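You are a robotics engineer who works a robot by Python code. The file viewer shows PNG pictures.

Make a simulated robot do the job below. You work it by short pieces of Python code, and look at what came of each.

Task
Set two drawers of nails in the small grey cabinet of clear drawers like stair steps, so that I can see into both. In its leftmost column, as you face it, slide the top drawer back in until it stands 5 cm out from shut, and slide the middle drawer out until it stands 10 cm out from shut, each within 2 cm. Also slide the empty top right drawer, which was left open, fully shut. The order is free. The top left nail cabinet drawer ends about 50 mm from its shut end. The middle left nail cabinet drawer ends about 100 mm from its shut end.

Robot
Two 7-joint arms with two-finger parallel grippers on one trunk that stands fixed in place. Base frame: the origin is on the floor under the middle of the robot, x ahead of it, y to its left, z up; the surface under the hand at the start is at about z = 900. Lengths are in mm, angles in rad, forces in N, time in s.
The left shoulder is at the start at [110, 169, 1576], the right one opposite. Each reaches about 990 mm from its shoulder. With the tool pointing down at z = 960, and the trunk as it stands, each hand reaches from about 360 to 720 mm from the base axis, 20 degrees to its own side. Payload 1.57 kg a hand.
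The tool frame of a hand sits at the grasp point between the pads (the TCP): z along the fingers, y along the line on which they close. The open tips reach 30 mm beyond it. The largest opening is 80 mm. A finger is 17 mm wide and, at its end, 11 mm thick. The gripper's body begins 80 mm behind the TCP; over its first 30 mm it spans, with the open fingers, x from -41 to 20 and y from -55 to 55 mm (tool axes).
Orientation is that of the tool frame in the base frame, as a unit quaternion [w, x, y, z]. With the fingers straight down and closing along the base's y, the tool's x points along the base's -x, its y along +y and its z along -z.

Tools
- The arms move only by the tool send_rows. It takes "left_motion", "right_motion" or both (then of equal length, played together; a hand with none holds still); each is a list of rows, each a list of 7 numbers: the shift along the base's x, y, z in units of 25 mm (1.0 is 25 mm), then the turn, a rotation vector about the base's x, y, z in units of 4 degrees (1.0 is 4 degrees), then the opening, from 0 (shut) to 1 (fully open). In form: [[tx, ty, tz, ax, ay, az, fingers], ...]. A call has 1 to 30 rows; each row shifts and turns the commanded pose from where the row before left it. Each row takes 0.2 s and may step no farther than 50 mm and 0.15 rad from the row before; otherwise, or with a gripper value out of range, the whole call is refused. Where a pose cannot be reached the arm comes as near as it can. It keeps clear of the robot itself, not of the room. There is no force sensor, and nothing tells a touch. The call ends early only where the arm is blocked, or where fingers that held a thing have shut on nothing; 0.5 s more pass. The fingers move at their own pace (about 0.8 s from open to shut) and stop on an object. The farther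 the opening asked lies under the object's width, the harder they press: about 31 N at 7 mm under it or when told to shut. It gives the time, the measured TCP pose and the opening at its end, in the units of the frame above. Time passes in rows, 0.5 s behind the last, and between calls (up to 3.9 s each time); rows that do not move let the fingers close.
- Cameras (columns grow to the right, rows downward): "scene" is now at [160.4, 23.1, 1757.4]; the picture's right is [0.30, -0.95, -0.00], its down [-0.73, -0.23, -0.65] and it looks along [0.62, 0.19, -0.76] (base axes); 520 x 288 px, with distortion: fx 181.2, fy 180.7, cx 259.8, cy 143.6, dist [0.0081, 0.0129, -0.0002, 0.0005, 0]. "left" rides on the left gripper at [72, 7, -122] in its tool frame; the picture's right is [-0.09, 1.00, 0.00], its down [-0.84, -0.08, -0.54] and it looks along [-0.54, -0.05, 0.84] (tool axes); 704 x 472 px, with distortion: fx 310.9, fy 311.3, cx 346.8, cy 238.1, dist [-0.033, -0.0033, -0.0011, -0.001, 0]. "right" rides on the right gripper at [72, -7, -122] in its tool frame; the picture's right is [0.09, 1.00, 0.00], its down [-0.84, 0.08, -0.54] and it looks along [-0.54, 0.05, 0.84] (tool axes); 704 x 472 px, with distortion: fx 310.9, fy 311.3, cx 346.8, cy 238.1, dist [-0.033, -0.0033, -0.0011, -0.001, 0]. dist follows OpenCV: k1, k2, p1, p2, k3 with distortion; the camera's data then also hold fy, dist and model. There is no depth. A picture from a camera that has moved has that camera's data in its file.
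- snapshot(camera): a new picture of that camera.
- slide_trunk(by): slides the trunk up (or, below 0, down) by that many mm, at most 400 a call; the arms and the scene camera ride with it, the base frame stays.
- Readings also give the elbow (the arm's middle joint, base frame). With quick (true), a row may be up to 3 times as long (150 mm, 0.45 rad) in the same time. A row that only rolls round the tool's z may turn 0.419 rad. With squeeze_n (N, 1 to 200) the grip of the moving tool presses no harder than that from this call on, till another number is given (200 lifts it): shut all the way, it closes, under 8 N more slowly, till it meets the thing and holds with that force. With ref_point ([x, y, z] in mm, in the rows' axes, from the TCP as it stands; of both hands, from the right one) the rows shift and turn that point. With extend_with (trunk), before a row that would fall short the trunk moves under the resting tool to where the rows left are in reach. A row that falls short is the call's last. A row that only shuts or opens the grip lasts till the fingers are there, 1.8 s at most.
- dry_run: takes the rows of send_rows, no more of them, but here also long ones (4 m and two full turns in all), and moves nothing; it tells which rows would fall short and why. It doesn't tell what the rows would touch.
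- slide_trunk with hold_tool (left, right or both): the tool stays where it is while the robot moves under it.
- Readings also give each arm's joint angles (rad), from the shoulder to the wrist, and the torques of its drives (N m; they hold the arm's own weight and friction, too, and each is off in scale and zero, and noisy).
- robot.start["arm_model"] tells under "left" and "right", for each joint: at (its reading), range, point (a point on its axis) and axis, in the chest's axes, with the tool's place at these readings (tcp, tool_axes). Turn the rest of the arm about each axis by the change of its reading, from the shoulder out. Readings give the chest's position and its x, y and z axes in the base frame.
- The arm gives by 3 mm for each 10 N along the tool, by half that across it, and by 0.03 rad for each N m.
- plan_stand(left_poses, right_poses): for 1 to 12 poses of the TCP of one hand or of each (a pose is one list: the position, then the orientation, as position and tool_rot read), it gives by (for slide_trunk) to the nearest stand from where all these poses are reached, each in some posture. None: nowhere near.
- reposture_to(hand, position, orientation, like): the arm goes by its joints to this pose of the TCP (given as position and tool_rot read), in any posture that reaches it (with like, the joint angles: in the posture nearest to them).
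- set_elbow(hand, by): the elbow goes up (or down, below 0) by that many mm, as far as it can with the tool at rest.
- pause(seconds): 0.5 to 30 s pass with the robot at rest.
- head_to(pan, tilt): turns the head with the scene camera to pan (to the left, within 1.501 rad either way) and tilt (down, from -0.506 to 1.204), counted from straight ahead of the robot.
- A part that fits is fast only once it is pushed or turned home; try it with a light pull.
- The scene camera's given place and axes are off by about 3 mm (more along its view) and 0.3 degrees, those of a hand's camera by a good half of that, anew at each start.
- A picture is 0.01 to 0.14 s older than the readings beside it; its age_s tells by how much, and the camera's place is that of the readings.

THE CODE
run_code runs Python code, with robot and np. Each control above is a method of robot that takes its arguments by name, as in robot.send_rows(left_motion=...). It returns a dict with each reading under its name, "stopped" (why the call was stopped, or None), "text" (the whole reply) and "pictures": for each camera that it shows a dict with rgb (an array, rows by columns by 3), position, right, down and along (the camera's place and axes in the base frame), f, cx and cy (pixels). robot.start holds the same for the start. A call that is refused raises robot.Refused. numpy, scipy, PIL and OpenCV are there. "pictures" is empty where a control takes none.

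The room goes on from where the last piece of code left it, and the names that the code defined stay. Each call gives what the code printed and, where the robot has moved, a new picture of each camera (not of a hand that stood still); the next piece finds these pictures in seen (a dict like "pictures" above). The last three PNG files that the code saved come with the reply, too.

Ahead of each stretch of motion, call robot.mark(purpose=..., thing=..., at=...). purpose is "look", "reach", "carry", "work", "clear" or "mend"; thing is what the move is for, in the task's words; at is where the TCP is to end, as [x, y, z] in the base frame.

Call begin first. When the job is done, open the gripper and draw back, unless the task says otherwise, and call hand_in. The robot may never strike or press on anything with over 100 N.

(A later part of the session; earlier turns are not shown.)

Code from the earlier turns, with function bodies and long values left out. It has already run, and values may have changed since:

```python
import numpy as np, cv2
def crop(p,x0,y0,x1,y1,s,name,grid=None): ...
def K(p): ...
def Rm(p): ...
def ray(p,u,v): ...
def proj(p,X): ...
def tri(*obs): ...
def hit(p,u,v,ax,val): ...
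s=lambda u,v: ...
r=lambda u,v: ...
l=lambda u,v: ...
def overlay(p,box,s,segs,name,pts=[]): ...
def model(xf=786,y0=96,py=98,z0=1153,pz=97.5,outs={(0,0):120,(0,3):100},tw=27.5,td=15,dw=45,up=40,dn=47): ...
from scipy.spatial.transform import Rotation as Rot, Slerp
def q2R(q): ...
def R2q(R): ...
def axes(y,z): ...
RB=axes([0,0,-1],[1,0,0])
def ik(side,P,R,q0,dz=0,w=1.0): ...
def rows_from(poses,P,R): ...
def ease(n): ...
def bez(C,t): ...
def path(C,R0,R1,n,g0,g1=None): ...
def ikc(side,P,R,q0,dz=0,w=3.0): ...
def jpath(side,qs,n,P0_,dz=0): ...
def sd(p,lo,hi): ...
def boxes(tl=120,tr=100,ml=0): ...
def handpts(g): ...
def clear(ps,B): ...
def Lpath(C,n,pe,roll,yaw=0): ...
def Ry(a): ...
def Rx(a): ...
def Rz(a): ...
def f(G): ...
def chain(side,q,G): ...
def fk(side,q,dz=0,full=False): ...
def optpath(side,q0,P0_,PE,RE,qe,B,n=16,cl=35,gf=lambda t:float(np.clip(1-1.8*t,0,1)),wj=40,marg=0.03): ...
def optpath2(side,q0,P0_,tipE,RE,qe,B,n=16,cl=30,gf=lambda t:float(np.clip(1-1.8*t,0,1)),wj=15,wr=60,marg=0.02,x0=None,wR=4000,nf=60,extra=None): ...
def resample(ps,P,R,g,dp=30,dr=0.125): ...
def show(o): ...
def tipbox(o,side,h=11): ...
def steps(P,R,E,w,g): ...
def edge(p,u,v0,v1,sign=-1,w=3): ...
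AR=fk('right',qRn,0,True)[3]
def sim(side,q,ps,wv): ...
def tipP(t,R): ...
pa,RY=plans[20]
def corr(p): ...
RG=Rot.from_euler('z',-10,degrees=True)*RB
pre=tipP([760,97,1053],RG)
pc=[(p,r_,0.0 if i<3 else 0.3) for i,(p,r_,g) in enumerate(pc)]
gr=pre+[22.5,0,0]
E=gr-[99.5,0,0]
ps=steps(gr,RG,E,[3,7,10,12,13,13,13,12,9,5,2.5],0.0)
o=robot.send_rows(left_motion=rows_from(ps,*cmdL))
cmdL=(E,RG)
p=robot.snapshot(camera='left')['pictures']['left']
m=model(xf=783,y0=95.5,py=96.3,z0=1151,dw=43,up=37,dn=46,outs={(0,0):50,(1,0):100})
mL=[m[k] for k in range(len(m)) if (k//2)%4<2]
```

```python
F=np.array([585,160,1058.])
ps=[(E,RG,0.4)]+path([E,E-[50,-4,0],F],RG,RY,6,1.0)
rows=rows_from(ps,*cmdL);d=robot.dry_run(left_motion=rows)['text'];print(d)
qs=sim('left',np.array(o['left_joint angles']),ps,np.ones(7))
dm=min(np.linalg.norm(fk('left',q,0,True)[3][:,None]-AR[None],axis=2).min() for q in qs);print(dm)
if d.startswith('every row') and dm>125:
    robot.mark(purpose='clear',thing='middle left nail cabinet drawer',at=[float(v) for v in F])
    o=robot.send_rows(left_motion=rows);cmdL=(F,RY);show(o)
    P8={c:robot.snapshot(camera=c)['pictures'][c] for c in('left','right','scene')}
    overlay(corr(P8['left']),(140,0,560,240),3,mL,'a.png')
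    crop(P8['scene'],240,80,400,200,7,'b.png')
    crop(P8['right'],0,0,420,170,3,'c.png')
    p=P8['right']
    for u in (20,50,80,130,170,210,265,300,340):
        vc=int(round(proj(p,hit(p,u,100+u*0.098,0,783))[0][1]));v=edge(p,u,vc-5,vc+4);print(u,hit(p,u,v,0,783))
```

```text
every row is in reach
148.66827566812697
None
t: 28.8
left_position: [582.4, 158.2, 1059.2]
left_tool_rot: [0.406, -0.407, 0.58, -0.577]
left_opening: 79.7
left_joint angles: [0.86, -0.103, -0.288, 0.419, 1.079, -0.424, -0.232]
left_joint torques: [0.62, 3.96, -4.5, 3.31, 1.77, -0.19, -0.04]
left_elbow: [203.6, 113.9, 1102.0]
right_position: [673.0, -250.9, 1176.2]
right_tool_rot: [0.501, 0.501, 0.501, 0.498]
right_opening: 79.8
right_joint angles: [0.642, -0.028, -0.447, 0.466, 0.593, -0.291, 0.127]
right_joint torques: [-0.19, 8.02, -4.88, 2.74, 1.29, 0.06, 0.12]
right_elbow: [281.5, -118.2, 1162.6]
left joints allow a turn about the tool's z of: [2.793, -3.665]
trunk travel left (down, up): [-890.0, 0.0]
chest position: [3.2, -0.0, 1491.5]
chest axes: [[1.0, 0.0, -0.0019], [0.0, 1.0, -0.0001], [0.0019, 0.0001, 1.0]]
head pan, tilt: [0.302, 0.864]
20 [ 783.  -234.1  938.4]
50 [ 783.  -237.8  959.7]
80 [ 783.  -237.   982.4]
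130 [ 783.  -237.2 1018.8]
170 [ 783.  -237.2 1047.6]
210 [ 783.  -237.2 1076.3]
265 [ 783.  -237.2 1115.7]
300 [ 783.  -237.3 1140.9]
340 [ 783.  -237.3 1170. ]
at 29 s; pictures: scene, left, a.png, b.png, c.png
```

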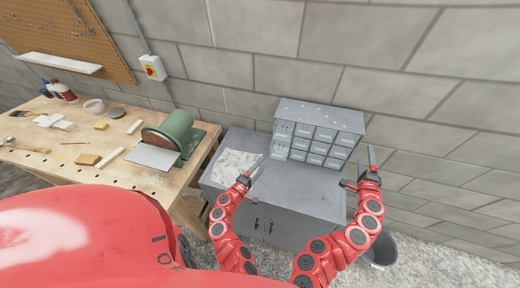

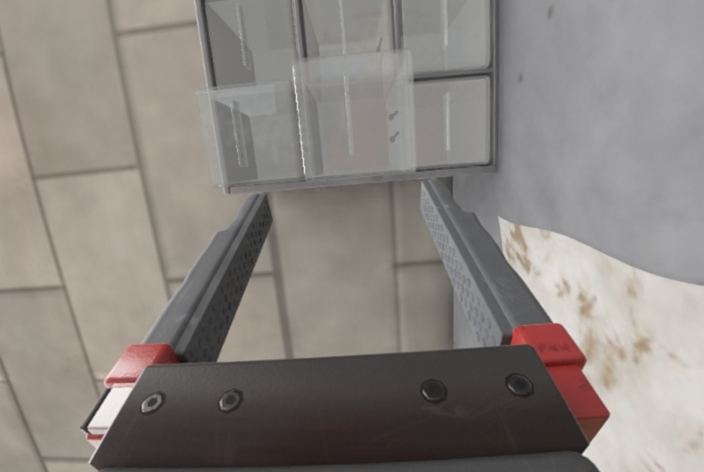

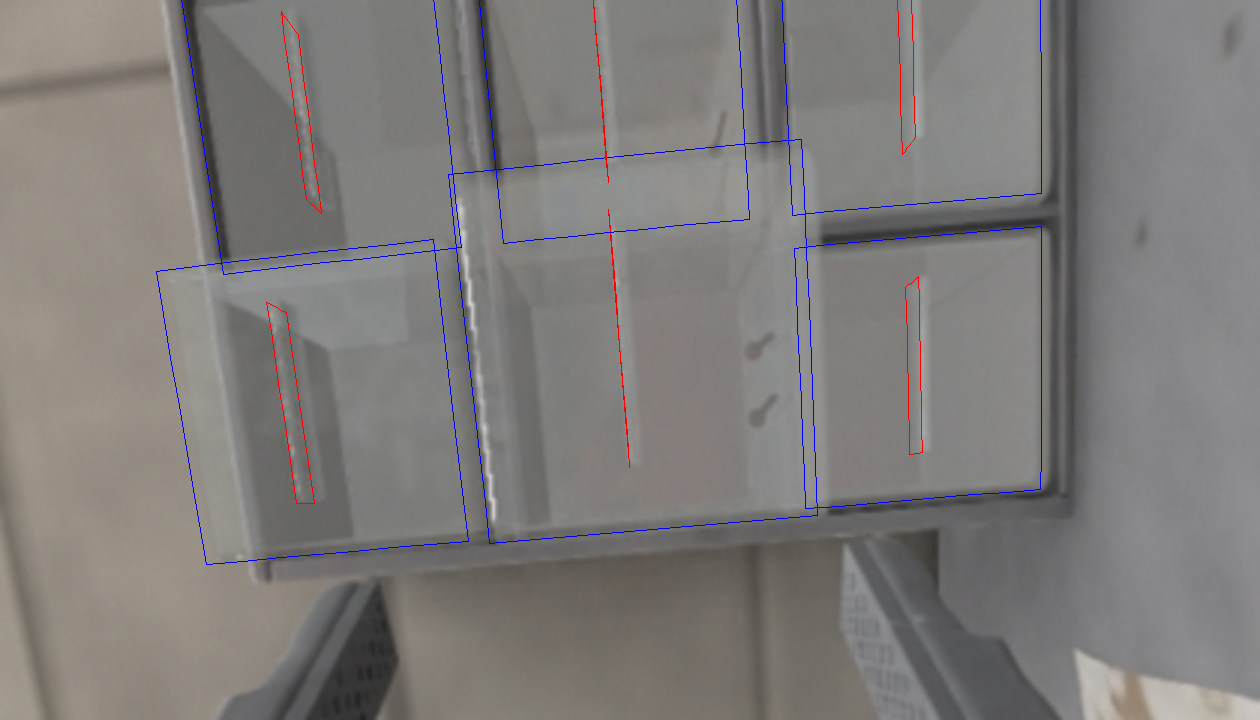

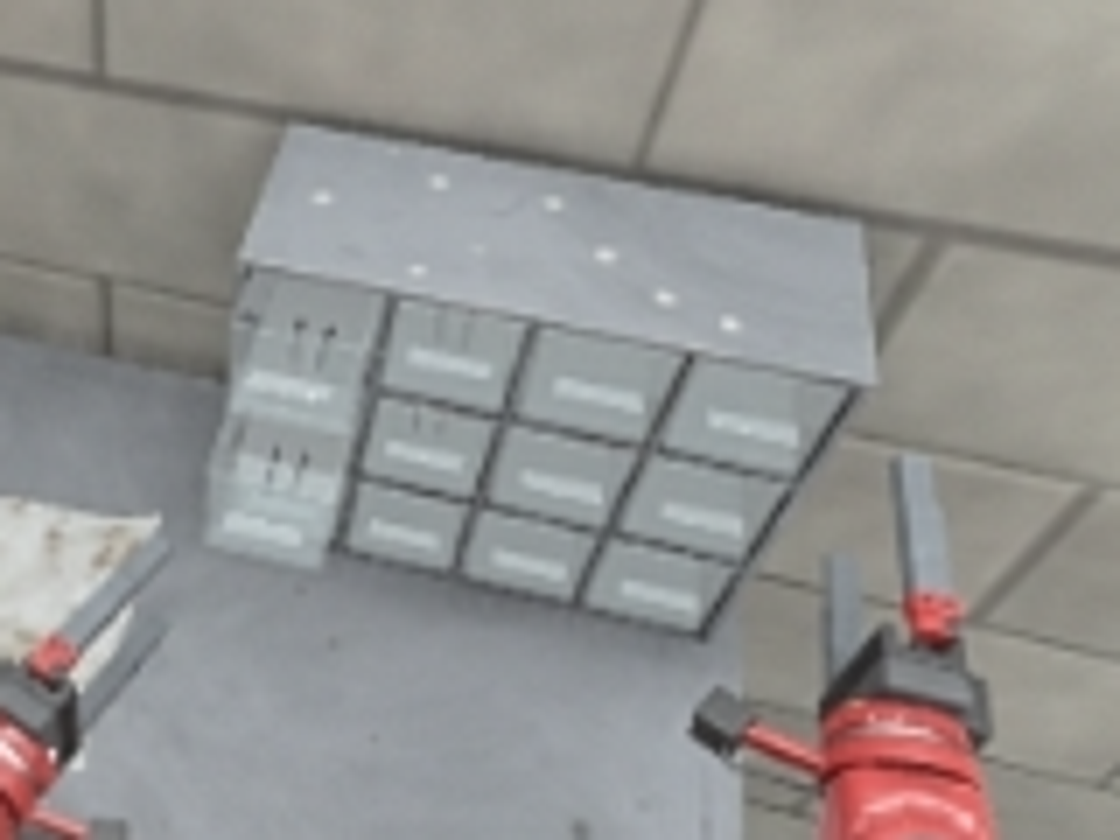

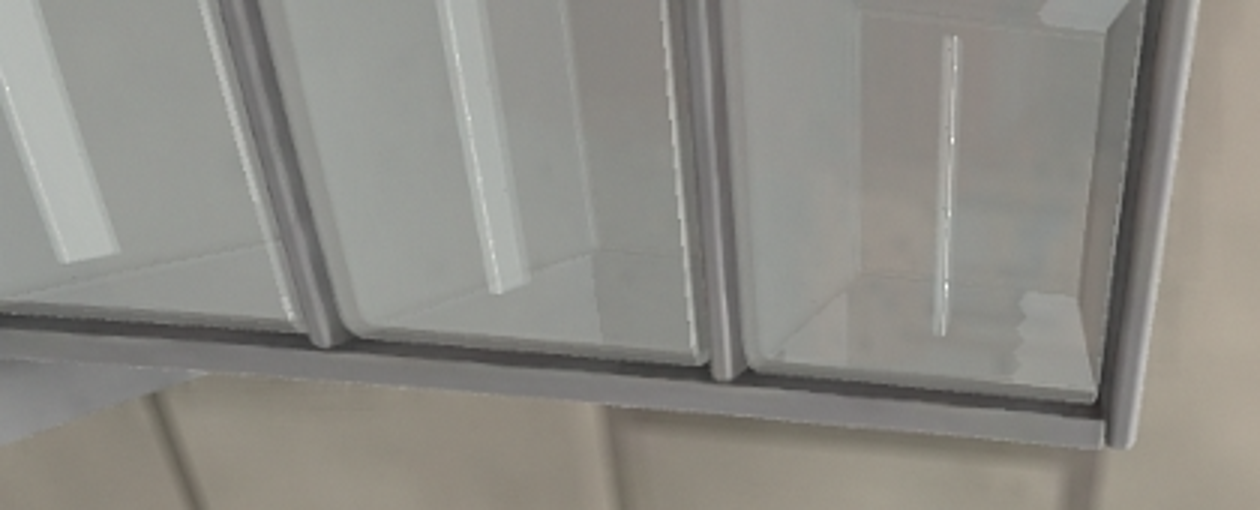

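Request:
hand_in()

```text
Handed in.
```

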